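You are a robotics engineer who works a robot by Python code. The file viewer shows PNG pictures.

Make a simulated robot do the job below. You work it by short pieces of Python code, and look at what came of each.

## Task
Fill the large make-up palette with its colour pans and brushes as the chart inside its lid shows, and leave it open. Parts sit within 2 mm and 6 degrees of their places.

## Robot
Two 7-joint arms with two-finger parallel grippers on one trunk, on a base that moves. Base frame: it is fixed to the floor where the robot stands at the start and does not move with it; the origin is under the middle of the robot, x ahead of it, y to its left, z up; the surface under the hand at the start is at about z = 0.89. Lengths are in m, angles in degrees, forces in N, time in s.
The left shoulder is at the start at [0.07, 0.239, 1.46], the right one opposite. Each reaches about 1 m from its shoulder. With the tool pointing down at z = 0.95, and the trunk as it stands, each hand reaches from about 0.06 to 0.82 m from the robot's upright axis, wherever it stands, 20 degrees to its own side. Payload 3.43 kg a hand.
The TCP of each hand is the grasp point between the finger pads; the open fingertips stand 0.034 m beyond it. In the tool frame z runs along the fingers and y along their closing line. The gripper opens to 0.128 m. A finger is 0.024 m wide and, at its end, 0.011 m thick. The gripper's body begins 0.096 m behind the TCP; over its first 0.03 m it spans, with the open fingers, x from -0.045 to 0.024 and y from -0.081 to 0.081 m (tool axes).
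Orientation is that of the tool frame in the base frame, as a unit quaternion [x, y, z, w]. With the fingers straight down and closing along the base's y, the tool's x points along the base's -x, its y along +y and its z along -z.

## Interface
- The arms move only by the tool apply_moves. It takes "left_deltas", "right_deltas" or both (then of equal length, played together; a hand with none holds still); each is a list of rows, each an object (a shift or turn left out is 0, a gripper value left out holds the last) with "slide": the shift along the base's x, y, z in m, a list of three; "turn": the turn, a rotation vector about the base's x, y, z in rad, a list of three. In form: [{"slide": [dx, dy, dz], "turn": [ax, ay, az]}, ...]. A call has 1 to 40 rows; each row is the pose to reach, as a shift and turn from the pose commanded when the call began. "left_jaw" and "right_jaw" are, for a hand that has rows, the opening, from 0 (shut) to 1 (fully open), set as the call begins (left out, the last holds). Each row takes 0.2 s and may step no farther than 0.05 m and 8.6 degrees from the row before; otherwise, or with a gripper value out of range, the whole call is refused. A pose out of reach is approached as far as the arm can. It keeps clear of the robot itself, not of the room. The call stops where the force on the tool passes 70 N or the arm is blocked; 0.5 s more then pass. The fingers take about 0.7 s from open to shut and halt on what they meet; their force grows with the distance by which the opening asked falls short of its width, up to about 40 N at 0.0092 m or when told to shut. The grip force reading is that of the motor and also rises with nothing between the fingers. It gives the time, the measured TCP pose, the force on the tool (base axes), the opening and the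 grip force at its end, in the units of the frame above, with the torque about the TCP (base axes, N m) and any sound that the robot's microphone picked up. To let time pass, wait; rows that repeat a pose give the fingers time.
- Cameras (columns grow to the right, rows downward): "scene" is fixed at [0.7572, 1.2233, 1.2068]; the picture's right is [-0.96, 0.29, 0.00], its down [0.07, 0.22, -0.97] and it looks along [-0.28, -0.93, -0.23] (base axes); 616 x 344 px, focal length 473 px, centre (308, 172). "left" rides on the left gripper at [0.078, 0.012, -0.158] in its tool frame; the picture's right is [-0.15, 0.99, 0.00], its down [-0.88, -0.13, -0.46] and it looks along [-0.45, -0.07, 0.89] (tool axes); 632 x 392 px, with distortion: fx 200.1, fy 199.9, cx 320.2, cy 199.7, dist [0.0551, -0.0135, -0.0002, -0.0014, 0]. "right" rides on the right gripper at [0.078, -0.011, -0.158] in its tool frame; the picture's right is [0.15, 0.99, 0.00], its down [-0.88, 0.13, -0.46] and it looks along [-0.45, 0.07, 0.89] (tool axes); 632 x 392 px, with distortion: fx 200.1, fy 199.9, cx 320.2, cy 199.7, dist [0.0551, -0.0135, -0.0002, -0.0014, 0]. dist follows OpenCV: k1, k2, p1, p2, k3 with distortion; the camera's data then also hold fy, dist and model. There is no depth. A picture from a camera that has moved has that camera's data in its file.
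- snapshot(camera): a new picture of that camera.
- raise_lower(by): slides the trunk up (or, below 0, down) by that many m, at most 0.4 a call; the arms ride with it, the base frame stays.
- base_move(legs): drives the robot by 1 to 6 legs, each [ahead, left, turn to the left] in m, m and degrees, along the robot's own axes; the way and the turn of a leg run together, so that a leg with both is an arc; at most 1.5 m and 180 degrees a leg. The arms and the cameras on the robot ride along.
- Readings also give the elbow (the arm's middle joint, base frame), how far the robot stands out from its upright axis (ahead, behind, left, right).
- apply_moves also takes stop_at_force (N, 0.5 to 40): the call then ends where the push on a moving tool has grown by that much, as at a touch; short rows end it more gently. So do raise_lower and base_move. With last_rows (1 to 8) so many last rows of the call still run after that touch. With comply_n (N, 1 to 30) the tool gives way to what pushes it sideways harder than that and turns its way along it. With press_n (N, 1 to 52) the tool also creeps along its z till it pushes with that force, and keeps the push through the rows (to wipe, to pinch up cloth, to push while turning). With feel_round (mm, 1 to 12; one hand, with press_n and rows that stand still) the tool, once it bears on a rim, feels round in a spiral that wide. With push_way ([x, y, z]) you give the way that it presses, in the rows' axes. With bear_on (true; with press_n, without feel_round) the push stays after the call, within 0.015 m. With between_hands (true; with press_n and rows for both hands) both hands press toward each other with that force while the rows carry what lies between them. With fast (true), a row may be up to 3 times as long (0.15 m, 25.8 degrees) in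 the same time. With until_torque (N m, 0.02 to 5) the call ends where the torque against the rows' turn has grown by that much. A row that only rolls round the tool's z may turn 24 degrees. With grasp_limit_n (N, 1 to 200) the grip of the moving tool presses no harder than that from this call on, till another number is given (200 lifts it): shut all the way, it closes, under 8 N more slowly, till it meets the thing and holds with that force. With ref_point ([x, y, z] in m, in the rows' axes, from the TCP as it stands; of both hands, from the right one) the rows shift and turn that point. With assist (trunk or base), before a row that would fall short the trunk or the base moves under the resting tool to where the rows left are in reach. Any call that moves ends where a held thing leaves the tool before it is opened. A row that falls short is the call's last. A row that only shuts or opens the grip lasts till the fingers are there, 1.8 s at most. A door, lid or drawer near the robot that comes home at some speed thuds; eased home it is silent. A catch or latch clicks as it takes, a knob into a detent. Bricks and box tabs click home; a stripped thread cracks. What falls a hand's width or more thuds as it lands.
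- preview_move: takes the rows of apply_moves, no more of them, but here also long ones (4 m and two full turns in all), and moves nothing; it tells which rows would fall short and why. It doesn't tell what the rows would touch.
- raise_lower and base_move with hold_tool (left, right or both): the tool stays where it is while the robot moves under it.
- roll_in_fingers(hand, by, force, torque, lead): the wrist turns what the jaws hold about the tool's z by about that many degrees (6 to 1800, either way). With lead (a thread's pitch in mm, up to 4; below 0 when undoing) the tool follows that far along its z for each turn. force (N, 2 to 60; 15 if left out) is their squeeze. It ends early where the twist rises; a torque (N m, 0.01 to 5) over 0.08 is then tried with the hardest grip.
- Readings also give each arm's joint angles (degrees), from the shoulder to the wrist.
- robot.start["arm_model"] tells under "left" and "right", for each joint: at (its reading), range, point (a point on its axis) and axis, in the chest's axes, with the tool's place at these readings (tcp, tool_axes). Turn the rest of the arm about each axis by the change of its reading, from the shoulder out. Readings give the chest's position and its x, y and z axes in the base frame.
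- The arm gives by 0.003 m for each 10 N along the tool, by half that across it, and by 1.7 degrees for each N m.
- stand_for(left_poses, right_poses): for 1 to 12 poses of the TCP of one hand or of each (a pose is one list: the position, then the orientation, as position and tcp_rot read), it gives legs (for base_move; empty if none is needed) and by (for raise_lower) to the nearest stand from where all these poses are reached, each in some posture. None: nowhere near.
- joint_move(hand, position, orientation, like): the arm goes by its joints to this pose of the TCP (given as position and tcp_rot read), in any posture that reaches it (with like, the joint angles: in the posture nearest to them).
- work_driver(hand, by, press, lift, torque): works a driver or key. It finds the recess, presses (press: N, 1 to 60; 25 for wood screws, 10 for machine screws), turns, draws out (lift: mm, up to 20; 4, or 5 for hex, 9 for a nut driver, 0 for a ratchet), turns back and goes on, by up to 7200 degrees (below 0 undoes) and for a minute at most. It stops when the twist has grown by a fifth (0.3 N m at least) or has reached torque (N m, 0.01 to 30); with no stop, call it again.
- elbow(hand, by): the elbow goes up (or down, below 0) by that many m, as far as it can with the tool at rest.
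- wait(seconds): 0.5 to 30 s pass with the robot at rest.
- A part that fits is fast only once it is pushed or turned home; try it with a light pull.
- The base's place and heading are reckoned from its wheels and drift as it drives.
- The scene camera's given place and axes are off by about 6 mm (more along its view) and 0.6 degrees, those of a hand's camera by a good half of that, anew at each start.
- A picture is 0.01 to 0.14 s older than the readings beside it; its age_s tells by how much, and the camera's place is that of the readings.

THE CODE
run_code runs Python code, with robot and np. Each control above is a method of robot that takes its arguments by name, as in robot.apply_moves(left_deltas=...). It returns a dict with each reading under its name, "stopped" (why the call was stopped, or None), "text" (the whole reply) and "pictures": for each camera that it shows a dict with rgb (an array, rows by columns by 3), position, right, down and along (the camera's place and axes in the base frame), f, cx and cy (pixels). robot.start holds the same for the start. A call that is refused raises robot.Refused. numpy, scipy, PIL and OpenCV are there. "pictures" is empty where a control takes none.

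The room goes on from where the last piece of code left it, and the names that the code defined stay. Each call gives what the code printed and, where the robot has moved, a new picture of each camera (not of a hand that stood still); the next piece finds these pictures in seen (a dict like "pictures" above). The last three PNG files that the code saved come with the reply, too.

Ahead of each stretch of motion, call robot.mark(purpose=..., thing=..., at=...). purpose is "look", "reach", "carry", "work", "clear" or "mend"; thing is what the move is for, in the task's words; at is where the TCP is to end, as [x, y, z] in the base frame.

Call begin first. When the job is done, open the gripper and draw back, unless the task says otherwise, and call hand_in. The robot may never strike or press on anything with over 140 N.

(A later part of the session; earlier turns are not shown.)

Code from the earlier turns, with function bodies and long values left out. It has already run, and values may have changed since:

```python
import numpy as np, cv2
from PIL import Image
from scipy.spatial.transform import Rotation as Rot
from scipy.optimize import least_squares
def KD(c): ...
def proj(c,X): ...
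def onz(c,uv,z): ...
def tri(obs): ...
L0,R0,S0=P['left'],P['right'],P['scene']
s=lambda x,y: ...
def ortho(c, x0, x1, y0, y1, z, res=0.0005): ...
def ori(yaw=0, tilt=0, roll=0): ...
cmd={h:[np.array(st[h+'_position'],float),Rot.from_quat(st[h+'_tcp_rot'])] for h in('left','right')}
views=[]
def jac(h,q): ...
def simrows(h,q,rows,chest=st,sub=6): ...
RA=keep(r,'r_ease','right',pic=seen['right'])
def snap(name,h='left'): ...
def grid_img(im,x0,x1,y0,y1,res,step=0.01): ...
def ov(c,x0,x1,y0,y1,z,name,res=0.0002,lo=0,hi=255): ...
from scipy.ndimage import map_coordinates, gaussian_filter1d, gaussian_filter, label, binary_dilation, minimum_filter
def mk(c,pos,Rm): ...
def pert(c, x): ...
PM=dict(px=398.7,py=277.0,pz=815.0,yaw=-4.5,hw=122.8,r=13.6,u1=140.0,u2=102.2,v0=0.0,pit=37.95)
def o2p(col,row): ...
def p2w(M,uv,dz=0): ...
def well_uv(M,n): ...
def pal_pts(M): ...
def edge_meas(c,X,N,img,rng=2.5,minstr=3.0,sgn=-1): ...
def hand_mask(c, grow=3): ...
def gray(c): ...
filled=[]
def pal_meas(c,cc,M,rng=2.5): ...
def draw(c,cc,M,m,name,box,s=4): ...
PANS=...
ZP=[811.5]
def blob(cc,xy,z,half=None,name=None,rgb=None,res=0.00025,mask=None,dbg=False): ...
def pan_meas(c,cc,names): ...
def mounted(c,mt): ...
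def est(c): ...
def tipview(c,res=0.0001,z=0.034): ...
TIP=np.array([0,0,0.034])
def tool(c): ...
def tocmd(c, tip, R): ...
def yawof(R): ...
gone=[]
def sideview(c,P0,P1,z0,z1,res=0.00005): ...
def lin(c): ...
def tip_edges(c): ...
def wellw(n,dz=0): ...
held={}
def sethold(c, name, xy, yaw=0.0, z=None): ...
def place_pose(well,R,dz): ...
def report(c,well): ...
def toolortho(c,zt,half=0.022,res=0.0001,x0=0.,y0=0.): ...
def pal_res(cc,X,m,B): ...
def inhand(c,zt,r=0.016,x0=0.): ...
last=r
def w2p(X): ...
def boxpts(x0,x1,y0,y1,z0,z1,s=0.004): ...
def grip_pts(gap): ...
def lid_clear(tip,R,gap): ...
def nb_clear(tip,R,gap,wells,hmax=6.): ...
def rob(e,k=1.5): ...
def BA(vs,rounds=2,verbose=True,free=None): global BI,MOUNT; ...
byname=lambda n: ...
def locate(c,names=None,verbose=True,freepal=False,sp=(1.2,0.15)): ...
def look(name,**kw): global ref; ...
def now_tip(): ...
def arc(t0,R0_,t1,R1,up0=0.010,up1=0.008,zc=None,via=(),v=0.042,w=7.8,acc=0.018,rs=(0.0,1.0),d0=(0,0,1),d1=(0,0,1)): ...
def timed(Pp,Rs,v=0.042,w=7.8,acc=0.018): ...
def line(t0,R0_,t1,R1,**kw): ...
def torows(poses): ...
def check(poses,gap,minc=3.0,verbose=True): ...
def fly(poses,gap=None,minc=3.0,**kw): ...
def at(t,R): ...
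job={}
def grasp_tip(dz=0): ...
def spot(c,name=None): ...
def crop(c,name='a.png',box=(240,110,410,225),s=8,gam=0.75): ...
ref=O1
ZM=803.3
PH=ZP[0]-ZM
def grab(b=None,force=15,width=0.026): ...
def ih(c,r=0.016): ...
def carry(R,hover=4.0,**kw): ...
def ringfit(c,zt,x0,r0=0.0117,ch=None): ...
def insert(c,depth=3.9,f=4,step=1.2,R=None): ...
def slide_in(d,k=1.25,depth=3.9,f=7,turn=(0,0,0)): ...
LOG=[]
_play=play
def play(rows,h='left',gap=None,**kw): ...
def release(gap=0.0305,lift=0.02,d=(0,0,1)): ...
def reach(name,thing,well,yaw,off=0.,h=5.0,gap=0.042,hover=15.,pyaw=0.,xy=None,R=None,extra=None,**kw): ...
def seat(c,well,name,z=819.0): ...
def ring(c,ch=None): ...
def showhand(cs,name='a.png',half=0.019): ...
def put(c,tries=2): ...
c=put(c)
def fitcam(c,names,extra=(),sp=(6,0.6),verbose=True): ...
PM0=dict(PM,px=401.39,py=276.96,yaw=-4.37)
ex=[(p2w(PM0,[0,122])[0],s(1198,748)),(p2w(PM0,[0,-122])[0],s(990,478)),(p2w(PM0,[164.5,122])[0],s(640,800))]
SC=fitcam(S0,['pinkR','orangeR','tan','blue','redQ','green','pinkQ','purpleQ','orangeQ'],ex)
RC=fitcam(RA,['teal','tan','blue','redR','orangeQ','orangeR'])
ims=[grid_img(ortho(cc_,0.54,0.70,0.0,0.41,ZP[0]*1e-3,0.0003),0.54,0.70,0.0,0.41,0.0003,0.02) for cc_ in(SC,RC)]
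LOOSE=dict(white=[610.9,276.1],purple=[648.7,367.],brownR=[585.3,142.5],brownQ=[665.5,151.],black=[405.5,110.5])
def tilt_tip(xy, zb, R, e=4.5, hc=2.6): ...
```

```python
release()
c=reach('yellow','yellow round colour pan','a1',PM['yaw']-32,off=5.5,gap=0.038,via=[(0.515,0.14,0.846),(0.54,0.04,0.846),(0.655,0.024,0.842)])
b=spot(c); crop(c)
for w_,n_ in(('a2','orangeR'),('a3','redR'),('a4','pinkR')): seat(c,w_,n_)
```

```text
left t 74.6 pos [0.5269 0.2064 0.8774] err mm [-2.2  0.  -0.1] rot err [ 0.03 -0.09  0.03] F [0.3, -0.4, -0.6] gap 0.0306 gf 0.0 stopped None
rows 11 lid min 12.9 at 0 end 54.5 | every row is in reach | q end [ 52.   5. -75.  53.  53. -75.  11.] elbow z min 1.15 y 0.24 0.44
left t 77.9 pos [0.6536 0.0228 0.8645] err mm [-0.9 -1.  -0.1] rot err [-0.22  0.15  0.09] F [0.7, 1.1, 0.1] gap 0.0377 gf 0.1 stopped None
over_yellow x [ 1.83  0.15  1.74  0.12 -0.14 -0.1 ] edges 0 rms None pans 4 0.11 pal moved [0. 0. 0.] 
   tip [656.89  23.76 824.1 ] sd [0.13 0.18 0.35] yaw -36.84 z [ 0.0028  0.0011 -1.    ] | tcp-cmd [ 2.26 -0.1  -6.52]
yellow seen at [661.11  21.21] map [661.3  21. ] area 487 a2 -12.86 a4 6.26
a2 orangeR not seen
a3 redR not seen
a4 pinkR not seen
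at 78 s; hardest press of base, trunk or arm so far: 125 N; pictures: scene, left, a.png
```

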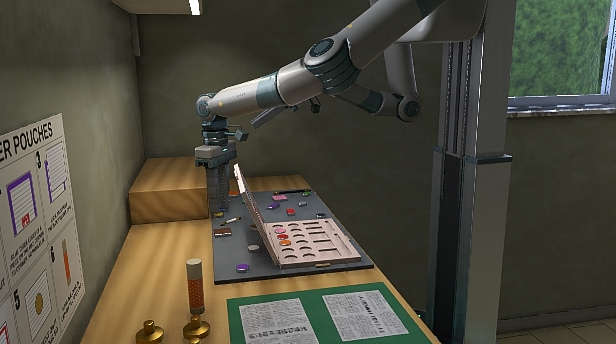

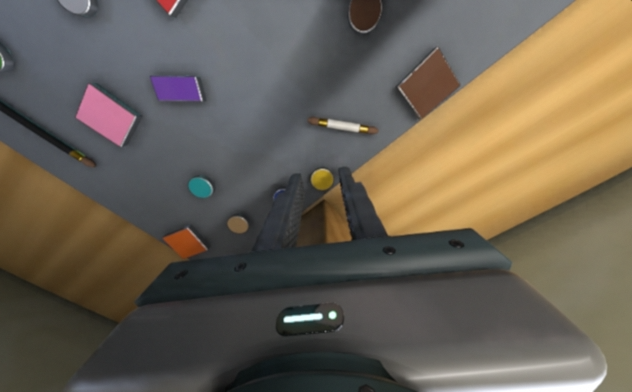

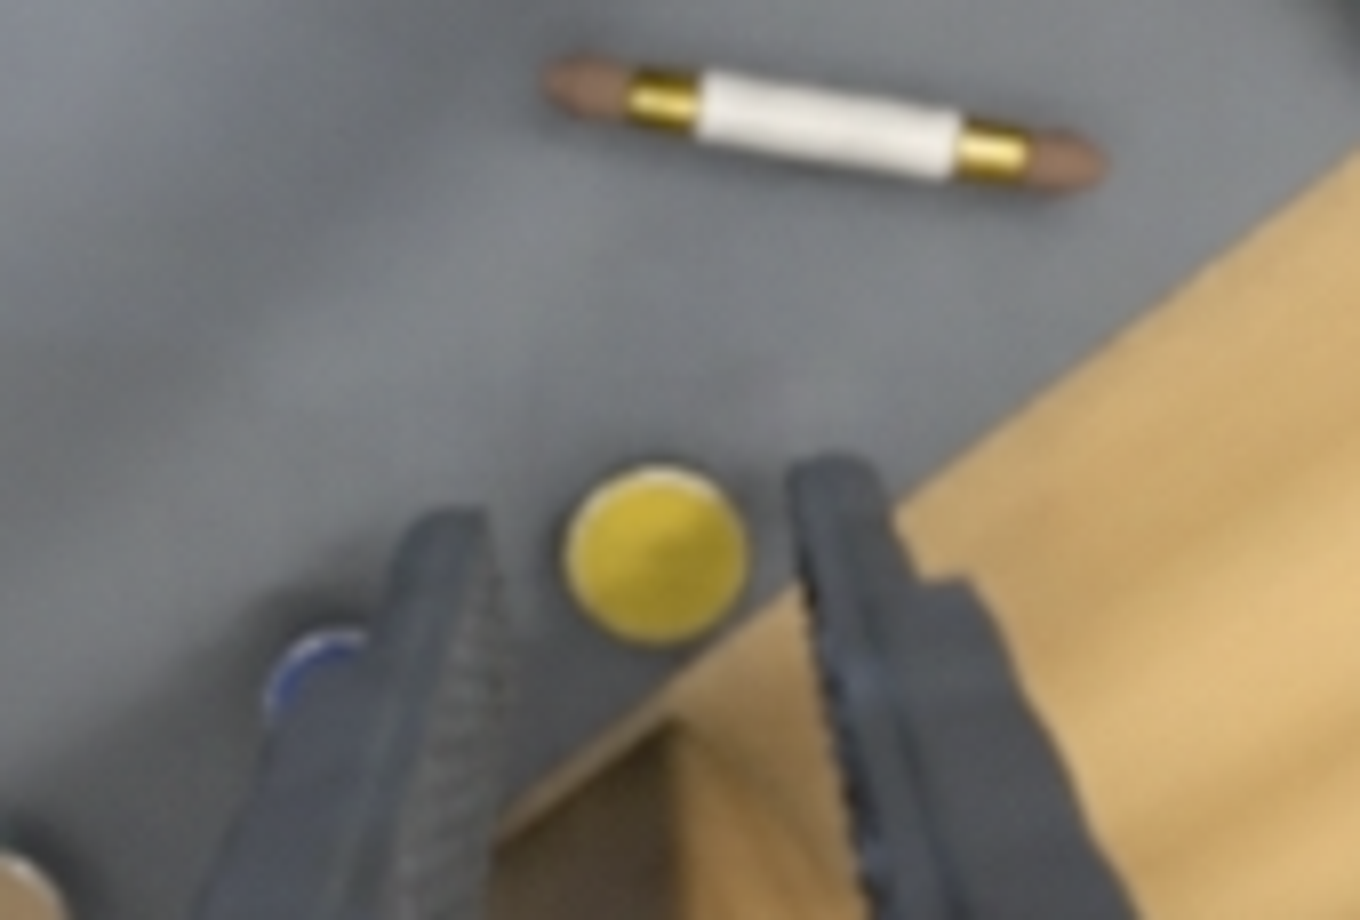

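```python
VY=c
g=grab(b); i1=ih(g); r1=ring(g); print('in hand',i1,r1)
held['o'][0]=((i1[0]+r1[0])/2-0.15)*1e-3
c=carry(ori(PM['yaw']-32),via=[(0.652,0.024,0.845),(0.53,0.04,0.85),(0.505,0.17,0.85),(0.535,0.322,0.846)]); print('in hand',ih(c),ring(c)); showhand([g,c])
print('nb',nb_clear(place_pose('a1',job['Rp'],-4),job['Rp'],0.0305,filled),'lid',lid_clear(place_pose('a1',job['Rp'],-4),job['Rp'],0.0305))
```

```text
rows 3 lid min 43.5 at 2 end 43.5 | every row is in reach | q end [ 51.   4. -74.  49.  52. -74.   9.] elbow z min 1.198 y 0.23 0.24
left t 78.9 pos [0.6548 0.0263 0.8494] err mm [0.4 1.7 0.6] rot err [-0.16 -0.01  0.  ] F [-0.4, 0.1, -1.1] gap 0.0377 gf 0.0 stopped None
left t 80.6 pos [0.6529 0.0241 0.8476] err mm [-1.5 -0.5 -1.2] rot err [-0.2   0.24 -0.1 ] F [0.4, -0.3, -0.7] gap 0.0247 gf 12.0 stopped None
grip_yellow x [ 1.46  0.86 -0.74  0.05 -0.04 -0.03] edges 0 rms None pans 4 0.04 pal moved  
   tip [656.43  24.96 808.11] sd [0.17 0.21 0.36] yaw -36.7 z [-0.0038  0.0034 -1.    ] | tcp-cmd [ 2.12  0.25 -6.71]
held [-6.02 -0.22  4.78]
in hand [-7.4399  0.2808 12.342 ] [-6.0106 -0.1162 11.0536  0.1402]
rows 13 lid min 7.4 at 12 end 7.4 | every row is in reach | q end [ 41.  46. -72.  89.  57. -71.   6.] elbow z min 1.174 y 0.24 0.53
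left t 84.4 pos [0.5386 0.3287 0.864 ] err mm [-0.9  1.5 -0.3] rot err [-0.25  0.42  0.05] F [0.8, 0.6, 0.1] gap 0.0248 gf 12.0 stopped None
hover_a1 x [ 2.09  0.89  0.08  0.16  0.04 -0.01] edges 634 rms 1.35 pans 0  pal moved  
   tip [540.84 328.55 823.21] sd [0.03 0.04 0.16] yaw -36.72 z [-0.0028 -0.0023 -1.    ] | tcp-cmd [ 1.4   1.45 -7.06]
  part - well mm [-0.82  1.11  3.64] up [-0.001   0.0057  1.    ] yaw-pal 4.74
in hand [-6.2164 -0.4063 11.7971] [-7.038  -1.1591 12.3958  0.278 ]
nb 3.2139504624520256 lid 2.5292043923467205
at 84 s; hardest press of base, trunk or arm so far: 125 N; pictures: scene, left, a.png
```

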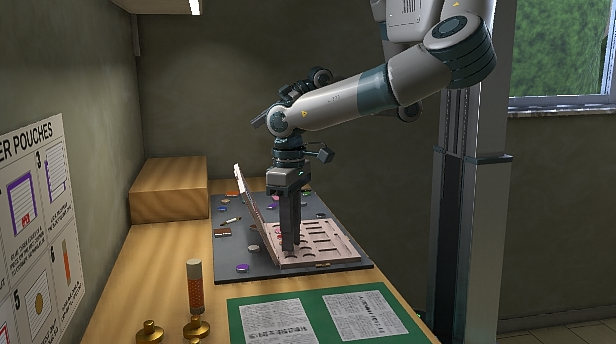

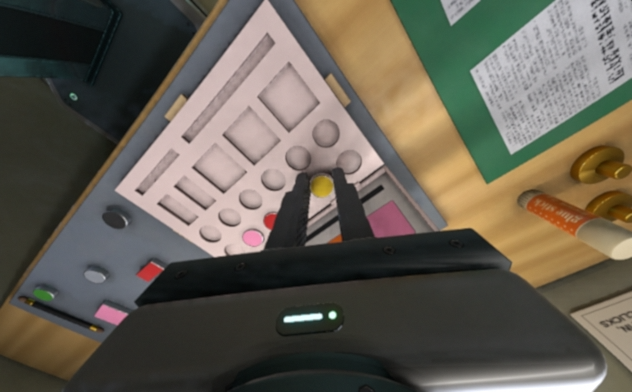

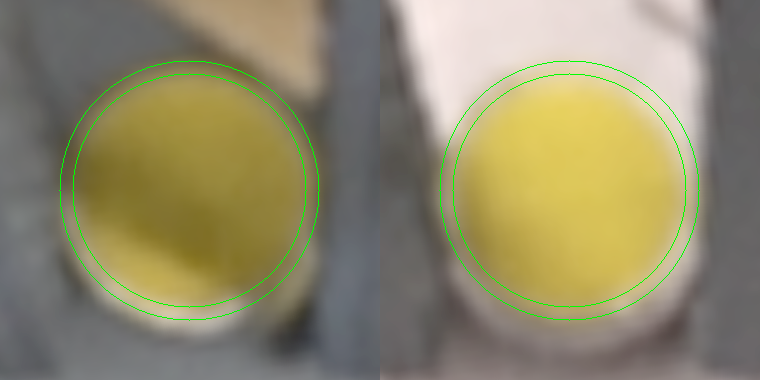

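```python
held['o'][0]=-0.0065; report(c,'a1')
c=put(c); print(ih(c))
```

```text
part - well mm [-1.12  1.34  3.64] up [-0.001   0.0057  1.    ] yaw-pal 4.74
left t 86.3 pos [0.5399 0.3263 0.8567] err mm [-0.7  0.5 -0. ] rot err [-0.35  0.69  0.09] F [-0.9, 1.6, 0.3] gap 0.0248 gf 12.7 stopped None
in_a1 x [ 1.7   0.94  0.22  0.19  0.01 -0.03] edges 632 rms 1.32 pans 0  pal moved  
   tip [542.58 326.41 815.54] sd [0.03 0.04 0.15] yaw -36.72 z [-0.0042 -0.0016 -1.    ] | tcp-cmd [ 2.17  0.71 -7.19]
  part - well mm [ 0.61 -0.8  -4.05] up [0.0004 0.0051 1.    ] yaw-pal 4.74
[-6.2448 -0.4261 11.7914]
at 86 s; hardest press of base, trunk or arm so far: 125 N; pictures: scene, left
```

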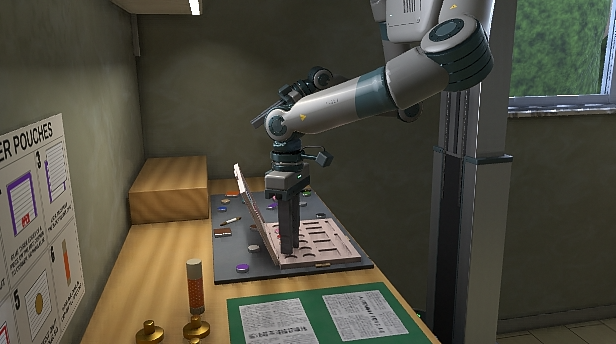

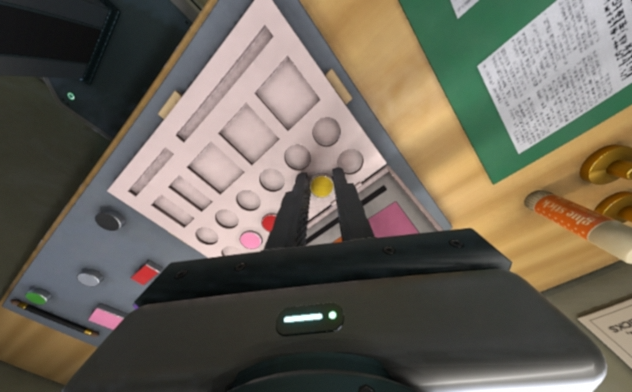

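```python
def insert(c,depth=3.9,f=4,step=1.2,R=None,k=0.75):
    R=R or job['Rp']; t0,R0_=tool(c); t1=place_pose(job['well'],R,-depth); t1[:2]=t0[:2]+k*(t1[:2]-t0[:2]); dz=(t0[2]-t1[2])*1e3; n=int(np.ceil(dz/step))
    poses=[(np.r_[t1[:2],t0[2]-dz*1e-3*j/n],R) for j in range(1,n+1)]
    r=play(torows(poses),stop_at_force=f)
    c=look('in_'+job['well'],names=[]); job['d']=report(c,job['well']); return c
release()
c=reach('pinkQ','pink square colour pan','q0',1.3,off=0,gap=0.055,pyaw=1.3)
b=spot(c); crop(c)
for w_,n_ in(('a1','yellow'),('a2','orangeR'),('a3','redR'),('a4','pinkR')): seat(c,w_,n_)
```

```text
left t 88.0 pos [0.5384 0.3263 0.8753] err mm [-2.2  0.5 -1.4] rot err [-0.2   0.4   0.09] F [0.3, -0.3, -0.8] gap 0.0307 gf 0.0 stopped None
rows 13 lid min 8.0 at 0 end 176.8 | every row is in reach | q end [ 37.   3. -74.  82.  36. -91.  72.] elbow z min 1.124 y 0.23 0.53
left t 91.8 pos [ 0.4696 -0.0786  0.8631] err mm [-0.4  0.1 -1.4] rot err [-0.17 -0.09 -0.06] F [0.3, -0.1, -0.4] gap 0.0549 gf 0.1 stopped None
over_pinkQ x [ 0.2  -0.17 -0.1   0.06 -0.13 -0.01] edges 184 rms 0.97 pans 3 0.07 pal moved [-0.08  0.03  0.06] 
   tip [472.47 -78.49 822.86] sd [0.09 0.09 0.25] yaw 1.12 z [ 0.0094  0.0061 -0.9999] | tcp-cmd [ 2.15 -0.02 -7.63]
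pinkQ seen at [472.31 -77.91] map [472.17 -77.97] area 1451 a2 -74.14 a4 1.06
a1 yellow not seen
a2 orangeR not seen
a3 redR not seen
a4 pinkR off [-0.29 -0.26] slope [0.72 1.38] area 629 a 18.3 -35.6
at 92 s; hardest press of base, trunk or arm so far: 125 N; pictures: scene, left, a.png
```

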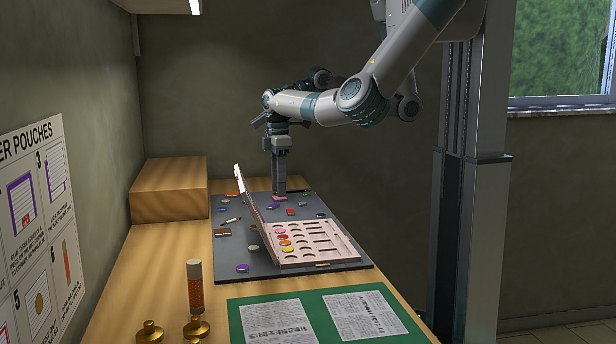

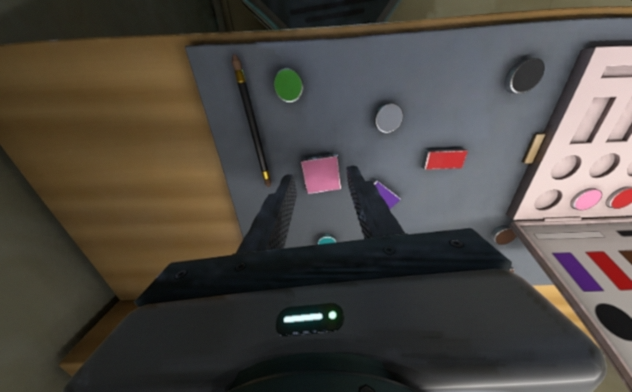

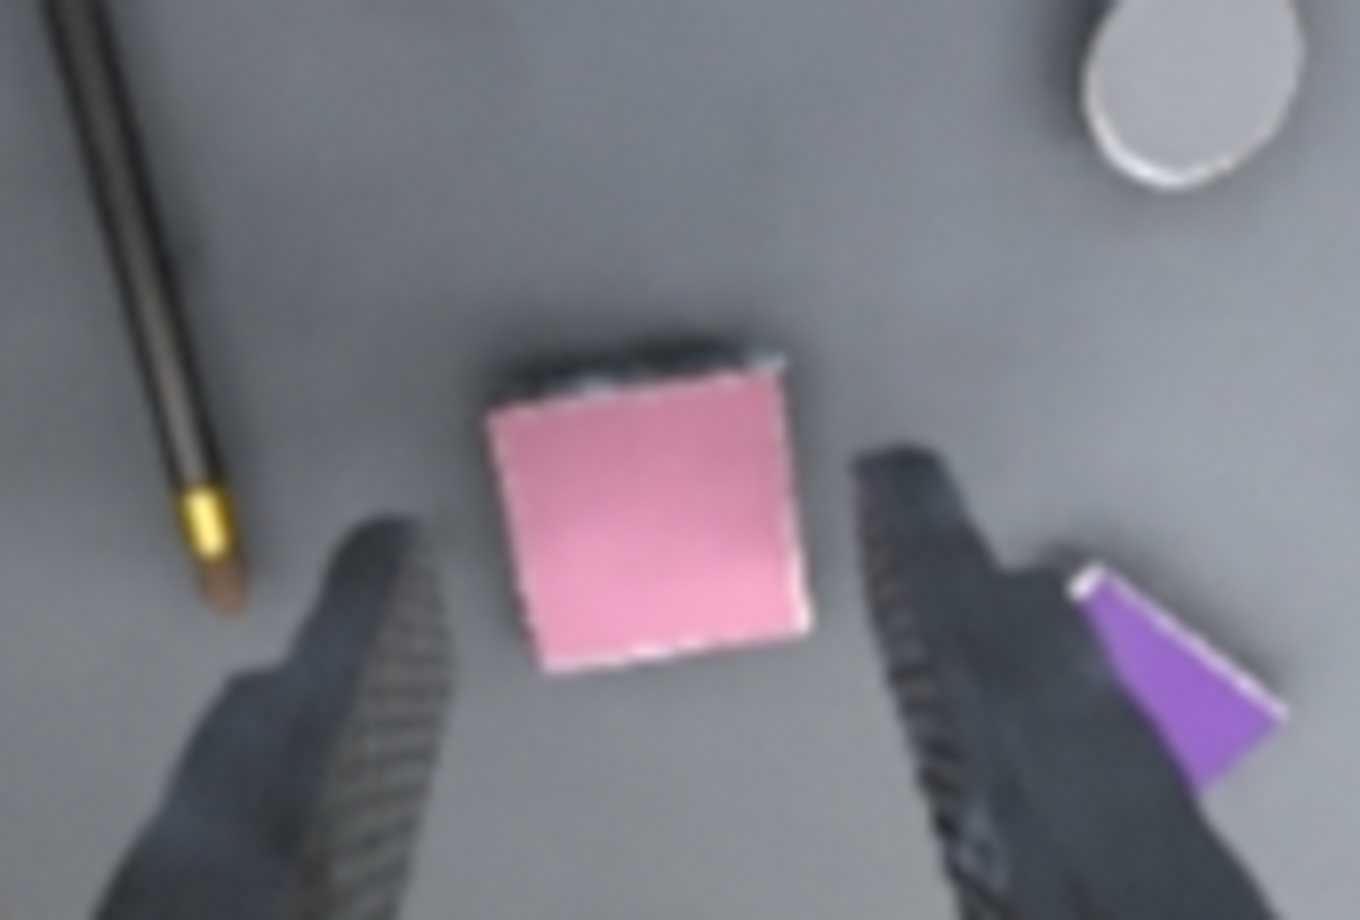

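```python
for c_ in views:
    if 'cmd' in c_ and c_['hand']=='left': print(c_['name'],np.round((tool(c_)[1]*c_['cmd'][1].inv()).as_rotvec(degrees=True),2),end='; ')
ROFF=[Rot.concatenate([tool(c_)[1]*c_['cmd'][1].inv() for c_ in views[-9:]]).mean()]; print('\n',ROFF[0].as_rotvec(degrees=True))
def tocmd(c,tip,R):
    t0,R0_=tool(c); p0=t0-R0_.apply(TIP); p1=np.array(tip)-R.apply(TIP)
    return c['cmd'][0]+p1-p0, ROFF[0].inv()*R
def now_tip():
    t0,R0_=tool(ref); R=ROFF[0]*cmd['left'][1]
    return t0-R0_.apply(TIP)+cmd['left'][0]-ref['cmd'][0]+R.apply(TIP),R
_look=look
def look(name,**kw):
    c=_look(name,**kw); e=(tool(c)[1]*c['cmd'][1].inv()*ROFF[0].inv()).as_rotvec(); ROFF[0]=Rot.from_rotvec(0.2*e)*ROFF[0]; return c
def play(rows,h='left',gap=None,**kw):
    q0=last['left_joint angles']; Rb=cmd[h][1]; r=_play(rows,h,gap,**kw); LOG.append(dict(rows=rows,q0=q0,r=r,nv=len(views),kw=kw))
    if r['stopped'] and "row's line" in r['stopped']:
        k=int(r['stopped'].split('row ')[1].split(' ')[0]); cmd[h][1]=Rot.from_rotvec(rows[max(0,k-2)].get('turn',[0,0,0]))*Rb
    return r
def rectfit(c,hx,hy):
    zt=0.034+held['o'][2]-PH*1e-3; x0=held['o'][0]; im,X,Y=toolortho(c,zt,half=0.027,x0=x0); f=im.astype(float)+3
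    nc=f/f.sum(2,keepdims=True)-1/3; c0=np.median(nc[230:310,230:310].reshape(-1,3),0); w=np.clip(nc@c0/(c0@c0),0,1.1)
    xs=X[:,0]*1e3; ys=Y[0]*1e3; out={}
    for nm,sg in(('far',-1),('near',1)):
        pts=[]
        for y in np.linspace(-hy+4,hy-4,15):
            j=np.argmin(abs(ys-y)); g_=-sg*gaussian_filter1d(w[:,j-5:j+6].mean(1),5,order=1); m=abs(xs-(x0*1e3+sg*(hx-1)))<3.5; pts.append((y,xs[m][g_[m].argmax()]))
        out[nm]=np.polyfit(*np.array(pts).T,1)
    for nm,sg in(('r',-1),('l',1)):
        pts=[]
        for x in np.linspace(-hx+4,hx-4,15):
            i=np.argmin(abs(xs-x-x0*1e3)); g_=-sg*gaussian_filter1d(w[i-5:i+6].mean(0),5,order=1); m=abs(ys-sg*(hy-1))<3; pts.append((x,ys[m][g_[m].argmax()]))
        out[nm]=np.polyfit(*np.array(pts).T,1)
    res=np.array([(out['far'][1]+out['near'][1])/2,(out['l'][1]+out['r'][1])/2,out['near'][1]-out['far'][1],out['l'][1]-out['r'][1]])
    print('  rect x,y,lx,ly',np.round(res,2),'angles',np.round(np.degrees([out['far'][0],out['near'][0],-out['l'][0],-out['r'][0]]),1)); return res
def showrect(cs,hx,hy,name='a.png',half=0.027):
    ims=[]
    for cc_ in cs:
        im,X,Y=toolortho(cc_,0.034+held['o'][2]-PH*1e-3,half=half,x0=held['o'][0]); gi=(255*(im/255.)**0.6).astype(np.uint8); k=int(half*1e4)
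        cv2.rectangle(gi,(k-1-int(hy*10),k-int(hx*10)),(k-1+int(hy*10),k+int(hx*10)),(0,255,0),1); ims.append(gi)
    Image.fromarray(np.hstack(ims)).save(name)
def square_up(yaw_rel=0): held['R']=ori(0).inv()*Rot.from_euler('z',yaw_rel,degrees=True)
job['R']=ori(b['a4'])
g=grab(b,width=0.040); square_up(); rectfit(g,20,20)
c=carry(ori(PM['yaw']),zc=0.846); rectfit(c,20,20); showrect([g,c],20,20)
```

```text
v2 [ 0.13 -0.21  0.36]; touch [ 0.08 -0.1   0.17]; touch2 [ 0.   -0.07  0.16]; grip_orange [ 0.04  0.14 -0.1 ]; hover_a2 [0.28 0.04 0.03]; in_a2 [0.06 0.06 0.13]; in_a2b [-0.08 -0.24  0.15]; in_a2c [0.04 0.1  0.39]; in_a2d [0.15 0.09 0.43]; in_a2e [ 0.11 -0.05  0.41]; after_a2 [0.08 0.25 0.29]; over_redR [-0.01  0.18  0.11]; grip_redR [0.15 0.42 0.2 ]; hover_a3 [0.27 0.34 0.46]; in_a3 [ 0.01  0.09 -0.  ]; in_a3 [-0.26 -0.29 -0.03]; over_pinkR [-0.36 -0.19 -0.14]; grip_pinkR [-0.25 -0.05  0.03]; hover_a4 [-0.22 -0.03  0.09]; in_a4 [-0.23 -0.14  0.17]; over_yellow [-0.16 -0.01  0.08]; grip_yellow [0.04 0.2  0.14]; hover_a1 [-0.09  0.37  0.17]; in_a1 [-0.19  0.61  0.21]; over_pinkQ [-0.17 -0.18  0.03]; 
 [-0.1825  0.0653  0.0868]
rows 3 lid min 173.7 at 2 end 173.7 | every row is in reach | q end [ 36.   3. -74.  80.  35. -89.  70.] elbow z min 1.12 y 0.23 0.23
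left t 93.0 pos [ 0.4702 -0.0789  0.8485] err mm [ 0.  -1.  -1.4] rot err [-0.41 -0.17  0.06] F [0.3, -0.2, 0.0] gap 0.0549 gf 0.1 stopped None
left t 94.9 pos [ 0.4705 -0.0784  0.849 ] err mm [ 0.3 -0.5 -0.9] rot err [-0.18  0.07  0.06] F [-0.2, -0.1, -0.3] gap 0.0395 gf 11.8 stopped None
grip_pinkQ x [ 1.26 -0.35 -0.22  0.   -0.01 -0.03] edges 143 rms 0.8 pans 2 0.09 pal moved  
   tip [472.18 -77.27 808.42] sd [0.09 0.09 0.29] yaw 1.12 z [ 0.0011  0.0016 -1.    ] | tcp-cmd [ 1.99  0.56 -7.52]
held [-0.11 -0.65  5.12]
  rect x,y,lx,ly [ 0.05 -0.08 38.87 38.45] angles [-2.2  2.6 -5.4 -0.2]
rows 14 lid min 79.7 at 6 end 92.1 | every row is in reach | q end [ 30.  53. -65. 100.  52. -71.  40.] elbow z min 1.121 y 0.23 0.57
left t 97.4 pos [0.4658 0.1928 0.8853] err mm [0. 0. 0.] rot err [0. 0. 0.] F [-0.2, 0.1, 0.0] gap 0.0273 gf 0.1 stopped stopped in row 11 (left hand): the held thing left the tool; the commanded pose is now the measured one
hover_q0 x [ 0.26  0.82 -1.25  0.11 -0.05 -0.02] edges 572 rms 1.14 pans 0  pal moved  
   tip [469.29 192.03 844.4 ] sd [0.05 0.06 0.18] yaw -2.95 z [ 0.0013 -0.0061 -1.    ] | tcp-cmd [ 3.44 -0.56 -6.9 ]
  part - well mm [   2.63 -169.22   24.5 ] up [-0.0013  0.0061  1.    ] yaw-pal 1.75
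  rect x,y,lx,ly [-0.79 -0.25 38.15 34.37] angles [-1.5  6.8 -4.6  8.6]
at 98 s; hardest press of base, trunk or arm so far: 125 N; pictures: scene, left, a.png
```

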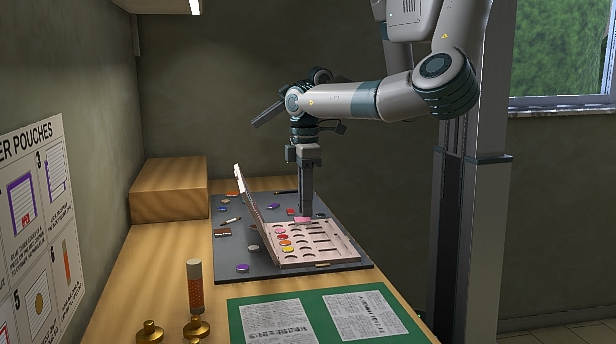

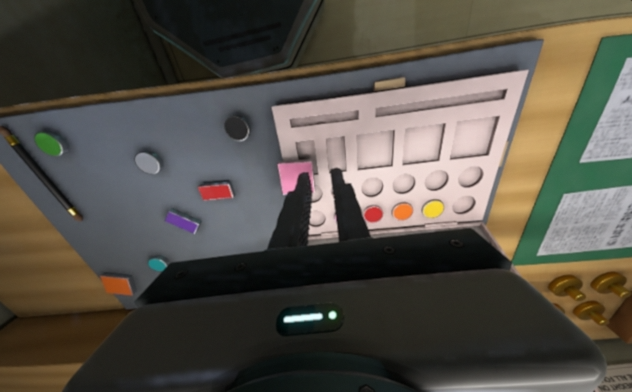

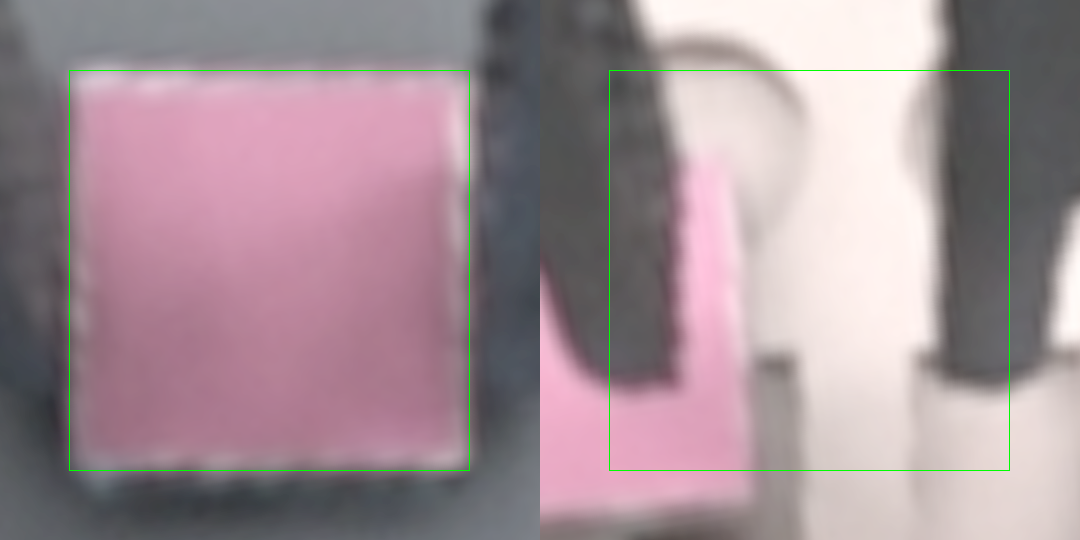

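```python
print(last['text'])
c=look('dropped',freepal=True)
sc=robot.snapshot(camera='scene')['pictures']['scene']
Image.fromarray(sc['rgb'][200:240,275:335]).resize((60*22,40*22),Image.NEAREST).save('a.png')
ov(est(c),0.41,0.54,0.09,0.25,0.8238,'b.png',res=0.00015)
```

```text
time: 97.4
left_position: [0.4658, 0.1928, 0.8853]
left_tcp_rot: [0.027, 1.0, -0.004, 0.0]
left_force: [-0.2, 0.1, 0.0]
left_wrist_torque: [0.06, -0.01, -0.03]
left_finger_gap: 0.0273
left_finger_force: 0.1
left_joint angles: [33.8, 37.3, -67.5, 105.3, 45.3, -85.7, 57.4]
left_elbow: [0.2779, 0.4751, 1.1674]
right_position: [0.4772, -0.287, 1.0249]
right_tcp_rot: [-0.028, 0.878, -0.048, 0.475]
right_force: [-0.2, -0.4, 0.1]
right_wrist_torque: [0.01, 0.01, 0.0]
right_finger_gap: 0.0062
right_finger_force: 0.0
right_joint angles: [-19.9, 6.1, 1.6, 133.6, -0.4, -56.9, 0.4]
right_elbow: [-0.0478, -0.287, 1.0496]
left joints allow a turn about the tool's z of: [270.0, -180.0]
trunk travel left (down, up): [-0.941, -0.001]
robot x, y, heading: [-0.0035, 0.0004, 0.2]
stands out: [0.521, 0.299, 0.555, 0.347]
chest position: [0.002, -0.0023, 1.4596]
chest axes: [[1.0, 0.0018, -0.0025], [-0.0018, 1.0, 0.0007], [0.0025, -0.0007, 1.0]]
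hardest press of base, trunk or arm so far: 125 N
stops so far: 2
stopped in row 11 (left hand): the held thing left the tool; the commanded pose is now the measured one
dropped x [ 0.4  -0.46 -0.68 -0.04 -0.03 -0.06] edges 537 rms 1.21 pans 4 0.08 pal moved [-0.25 -0.27 -0.  ] 
   tip [468.42 192.19 844.82] sd [0.24 0.21 0.09] yaw -2.97 z [-0.0002 -0.0093 -1.    ] | tcp-cmd [ 2.63 -0.3  -6.48]
at 99 s; hardest press of base, trunk or arm so far: 125 N; pictures: a.png, b.png
```

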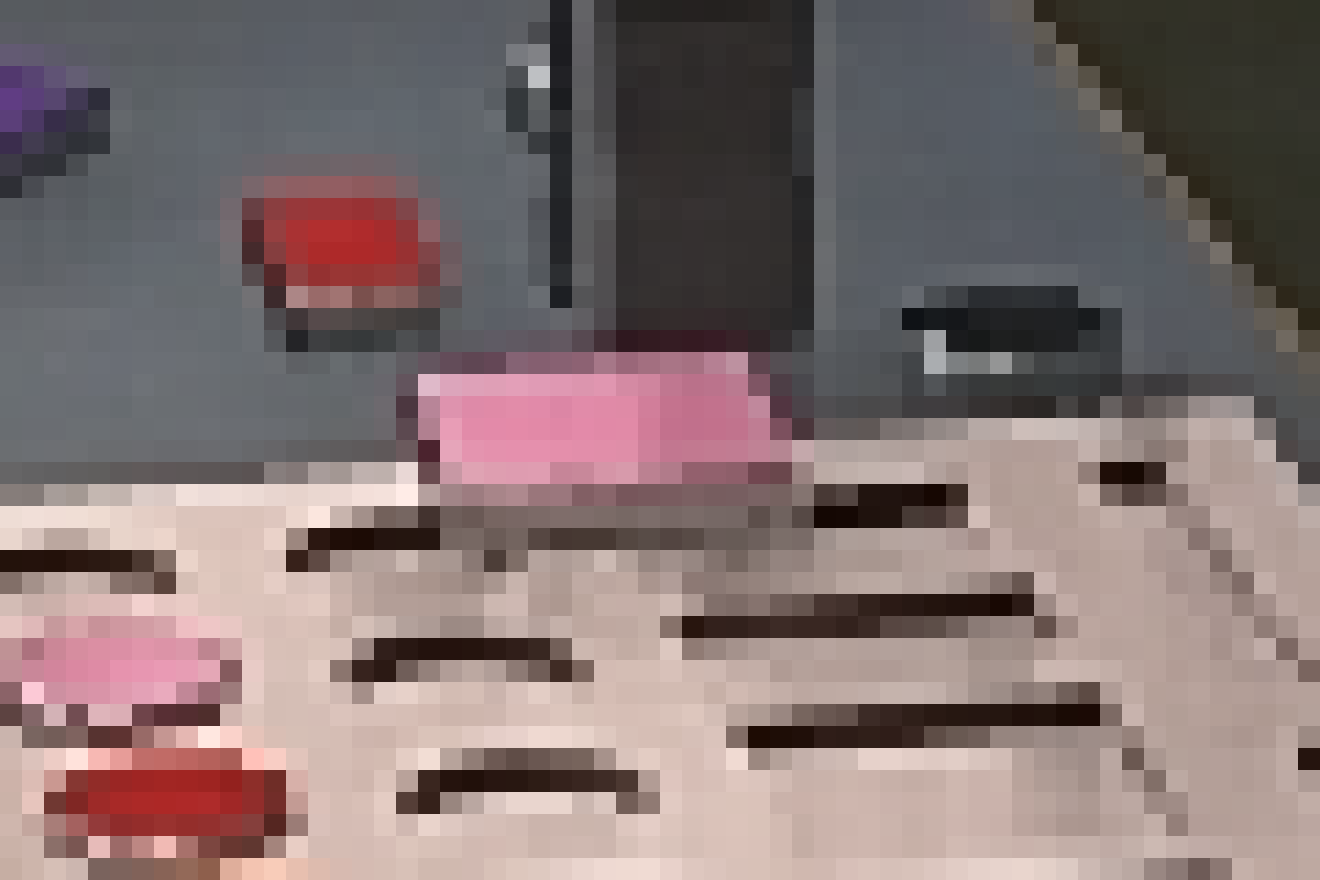

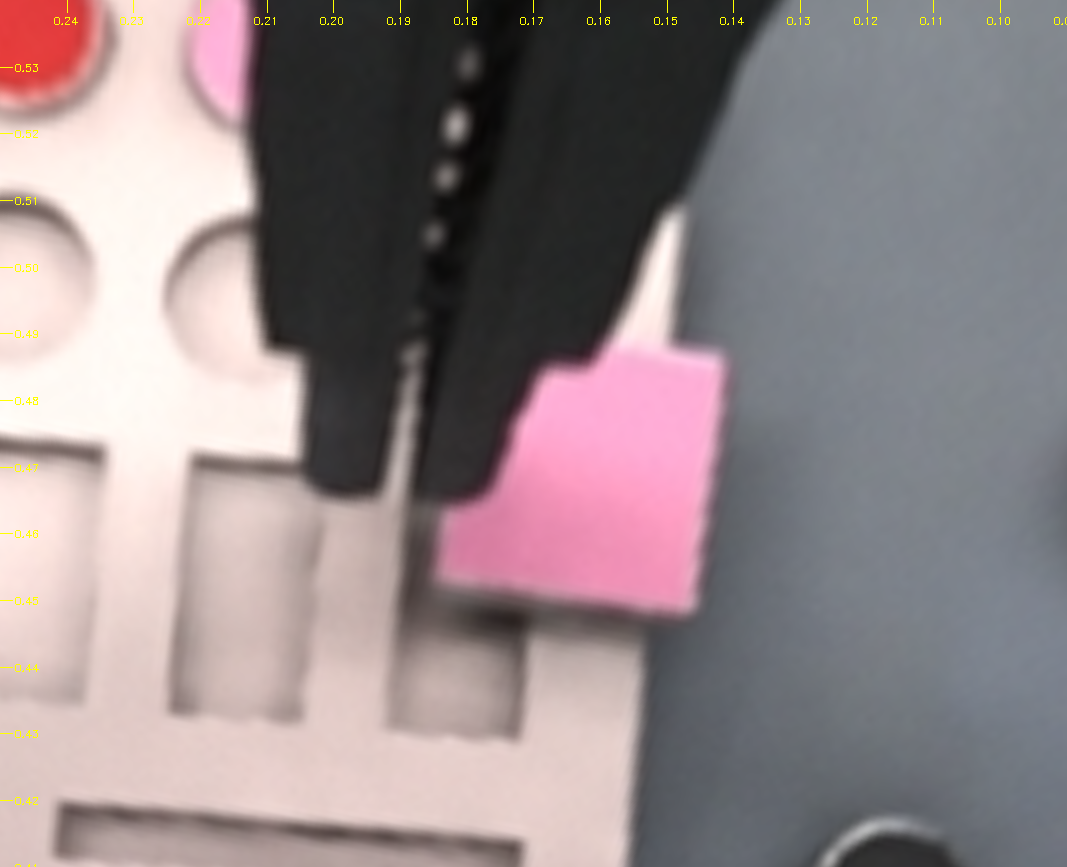

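```python
job.update(xy=np.array([469.7,162.7]),R=ori(-7.15),h=PM['pz']-ZM+3.0,pyaw=-7.15)
t0,R0_=now_tip(); robot.mark(purpose='mend',thing='pink square colour pan',at=at(grasp_tip(),job['R']))
fly(arc(t0,R0_,grasp_tip(15),job['R'],up0=0,up1=0.002,zc=t0[2]),gap=0.055)
c=look('over_pinkQ2',names=[])
b=blob(est(c),job['xy'],PM['pz']+PH,name='pinkQ'); print(b)
ov(est(c),0.43,0.51,0.11,0.21,(PM['pz']+PH)*1e-3,'b.png',res=0.0001)
```

```text
rows 3 lid min 72.9 at 2 end 72.9 | every row is in reach | q end [ 35.  33. -70. 103.  44. -86.  55.] elbow z min 1.159 y 0.45 0.47
left t 100.5 pos [0.4679 0.1614 0.8754] err mm [ 0.8 -1.6  2.1] rot err [-0.12 -0.21  0.38] F [0.3, -0.2, -0.4] gap 0.0548 gf 0.0 stopped None
over_pinkQ2 x [-0.19  0.18  0.24 -0.07  0.04 -0.01] edges 602 rms 1.15 pans 0  pal moved  
   tip [470.31 161.99 833.65] sd [0.04 0.05 0.18] yaw -6.74 z [ 0.0022  0.0013 -1.    ] | tcp-cmd [ 3.17 -1.05 -5.62]
{'X': array([0.4701, 0.1632, 0.8238]), 'uv': array([321.6758, 175.6429]), 'area': np.float64(1507.363609041429), 'a2': np.float64(-10.692943293295702), 'a4': np.float64(-7.910230306344385), 'col': array([214., 131., 162.])}
at 101 s; hardest press of base, trunk or arm so far: 125 N; pictures: scene, left, b.png
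```

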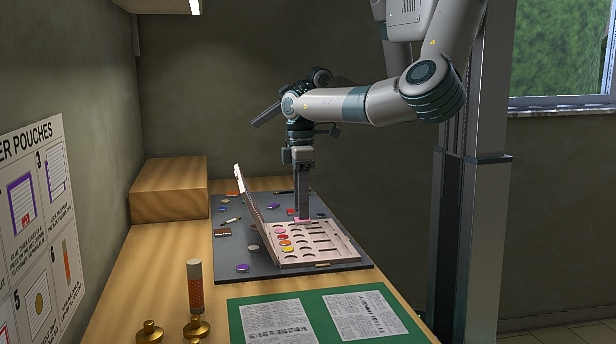

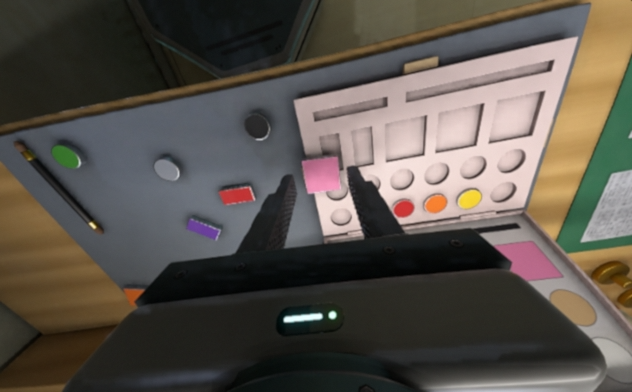

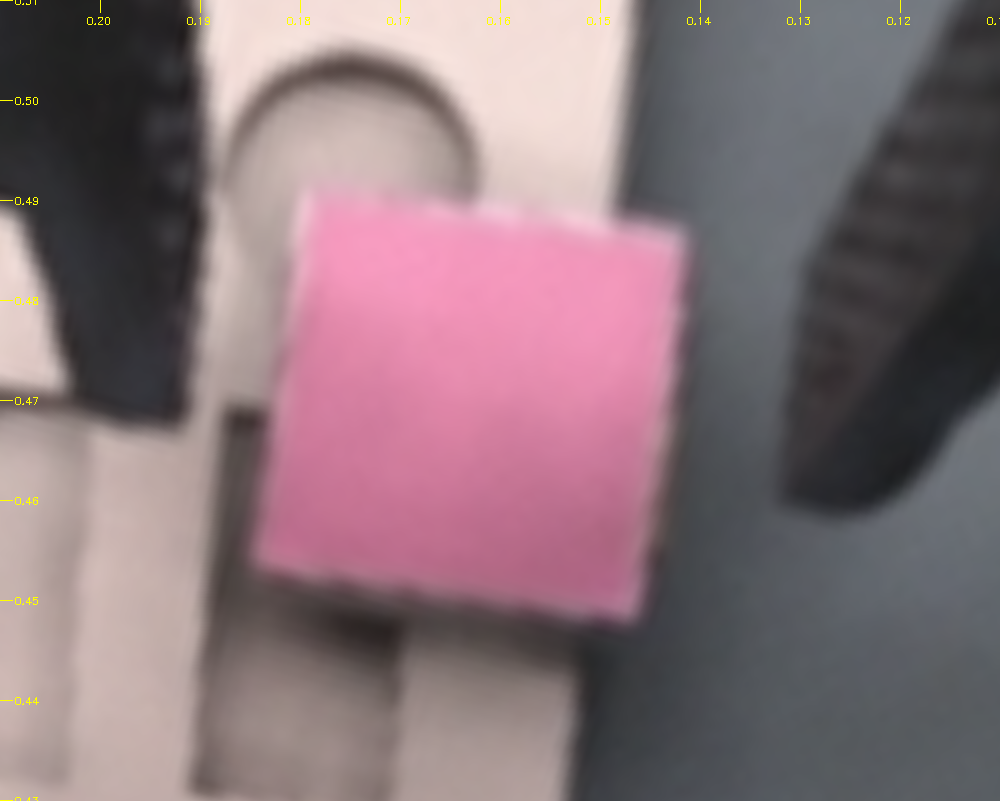

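```python
def grab(b=None,force=15,width=0.026,zb=None,names=None):
    if b is not None: job['xy']=b['X'][:2]*1e3
    t0,R0_=now_tip(); fly(line(t0,R0_,grasp_tip(),job['R'],acc=0.012))
    r=play([{'slide':[0,0,0]}],gap=0,grasp_limit_n=force)
    if job['name'] not in gone: gone.append(job['name'])
    c=look('grip_'+job['name'],names=names)
    sethold(c,job['name'],job['xy'],job['pyaw'],z=zb); held['o'][1]=-0.00015
    assert abs(r['left_finger_gap']-width)<0.002, 'gap'
    return c
def carry(R,hover=4.0,**kw):
    job['Rp']=R; t0,R0_=now_tip(); robot.mark(purpose='carry',thing=job['thing'],at=at(place_pose(job['well'],R,-3),R))
    kw.setdefault('zc',0.842); kw.setdefault('up0',0.010); kw.setdefault('up1',0.006); minc=kw.pop('minc',1.5)
    r=fly(arc(t0,R0_,place_pose(job['well'],R,hover),R,**kw),minc=minc)
    assert not r['stopped']
    c=look('hover_'+job['well'],names=[]); job['d']=report(c,job['well']); return c
job['xy']=np.array([469.6,163.0]); job['R']=ori(-7.3)
g=grab(None,force=22,width=0.040,zb=PM['pz'],names=[]); square_up(); rectfit(g,20,20)
c=carry(ori(PM['yaw']),zc=0.833,up0=0.006,up1=0.003,v=0.035); rectfit(c,20,20); showrect([g,c],20,20)
```

```text
rows 3 lid min 70.6 at 2 end 70.6 | every row is in reach | q end [ 34.  33. -70. 101.  42. -84.  55.] elbow z min 1.154 y 0.45 0.45
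left t 101.6 pos [0.467  0.1621 0.858 ] err mm [ 0.6 -2.   0.6] rot err [ 0.02 -0.13  0.04] F [0.3, -0.3, 0.5] gap 0.0548 gf 0.0 stopped None
left t 102.9 pos [0.4672 0.1621 0.8582] err mm [ 0.8 -2.   0.8] rot err [ 0.03 -0.01  0.04] F [0.9, -0.4, 0.8] gap 0.0394 gf 19.6 stopped None
grip_pinkQ x [-0.36  1.66  0.29  0.03  0.02 -0.01] edges 594 rms 1.11 pans 0  pal moved  
   tip [469.54 162.18 818.02] sd [0.04 0.04 0.17] yaw -7.25 z [-0.0019 -0.0002 -1.    ] | tcp-cmd [ 3.17 -1.87 -5.39]
held [0.04 0.83 3.23]
  rect x,y,lx,ly [-0.25 -0.75 38.22 38.07] angles [-1.2 -0.4 -1.1  1.6]
rows 9 lid min 71.2 at 0 end 91.8 | every row is in reach | q end [ 31.  53. -66. 100.  53. -71.  41.] elbow z min 1.159 y 0.45 0.57
left t 105.1 pos [0.4641 0.3605 0.8624] err mm [ 0.7 -2.3  1. ] rot err [ 0.14  0.12 -0.03] F [-0.6, -0.9, 0.3] gap 0.0394 gf 19.7 stopped None
hover_q0 x [ 0.35 -1.52  0.48  0.1  -0.03  0.14] edges 493 rms 1.11 pans 0  pal moved  
   tip [466.53 361.75 821.69] sd [0.05 0.06 0.18] yaw -4.57 z [-0.0006  0.0063 -1.    ] | tcp-cmd [ 3.16 -1.28 -5.72]
  part - well mm [-0.03  0.83  3.67] up [ 0.0006 -0.0063  1.    ] yaw-pal 0.13
  rect x,y,lx,ly [-0.21 -0.51 38.04 38.1 ] angles [-0.8  0.4 -3.5 -1.1]
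at 105 s; hardest press of base, trunk or arm so far: 125 N; pictures: scene, left, a.png
```

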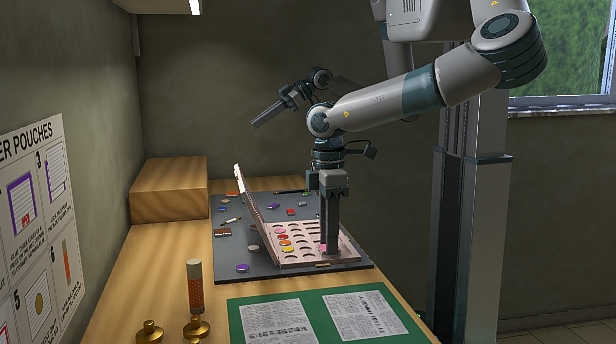

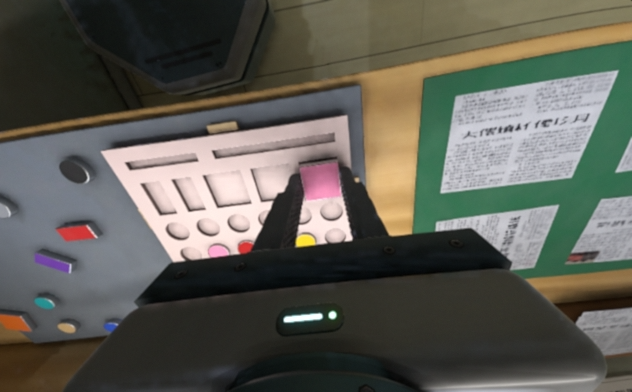

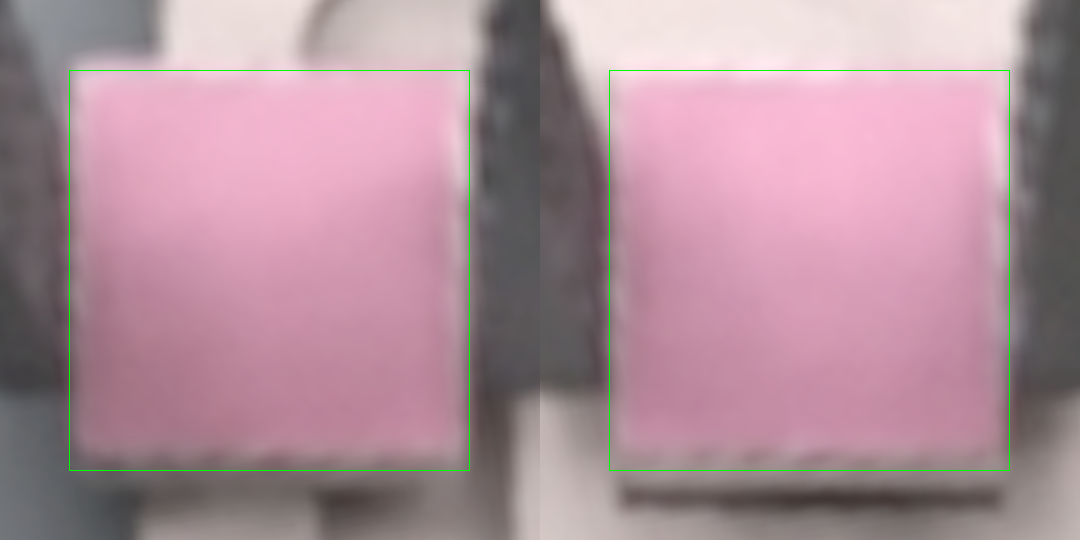

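```python
def put(c,tries=2,depth=None):
    depth=depth or min(3.9,held['o'][2]*1e3-0.3); c=insert(c,depth=depth)
    for k in range(tries):
        if job['d'][2]<-(depth-1.0) or job['d'][2]<-2.2: break
        if np.hypot(*job['d'][:2])>2.5: break
        c=slide_in(job['d'],depth=depth)
    return c
held['o'][:2]=[-0.0002,-0.00025]; report(c,'q0')
c=put(c); rectfit(c,20,20); crop(c)
```

```text
part - well mm [0.2  0.71 3.67] up [ 0.0006 -0.0063  1.    ] yaw-pal 0.13
left t 106.9 pos [0.4635 0.36   0.8557] err mm [ 0.3 -2.5  0.9] rot err [ 0.22  0.13 -0.01] F [-0.8, 0.4, -0.7] gap 0.0394 gf 18.9 stopped None
in_q0 x [-0.17  0.2  -0.69  0.17 -0.03  0.16] edges 493 rms 1.33 pans 0  pal moved  
   tip [465.4  361.45 814.74] sd [0.05 0.06 0.18] yaw -4.58 z [-0.0016  0.0058 -1.    ] | tcp-cmd [ 2.23 -1.26 -6.07]
  part - well mm [-0.94  0.41 -3.28] up [ 0.0016 -0.0058  1.    ] yaw-pal 0.12
  rect x,y,lx,ly [-0.23 -0.41 38.   38.71] angles [-0.7  0.  -4.1 -2.7]
at 107 s; hardest press of base, trunk or arm so far: 125 N; pictures: scene, left, a.png
```

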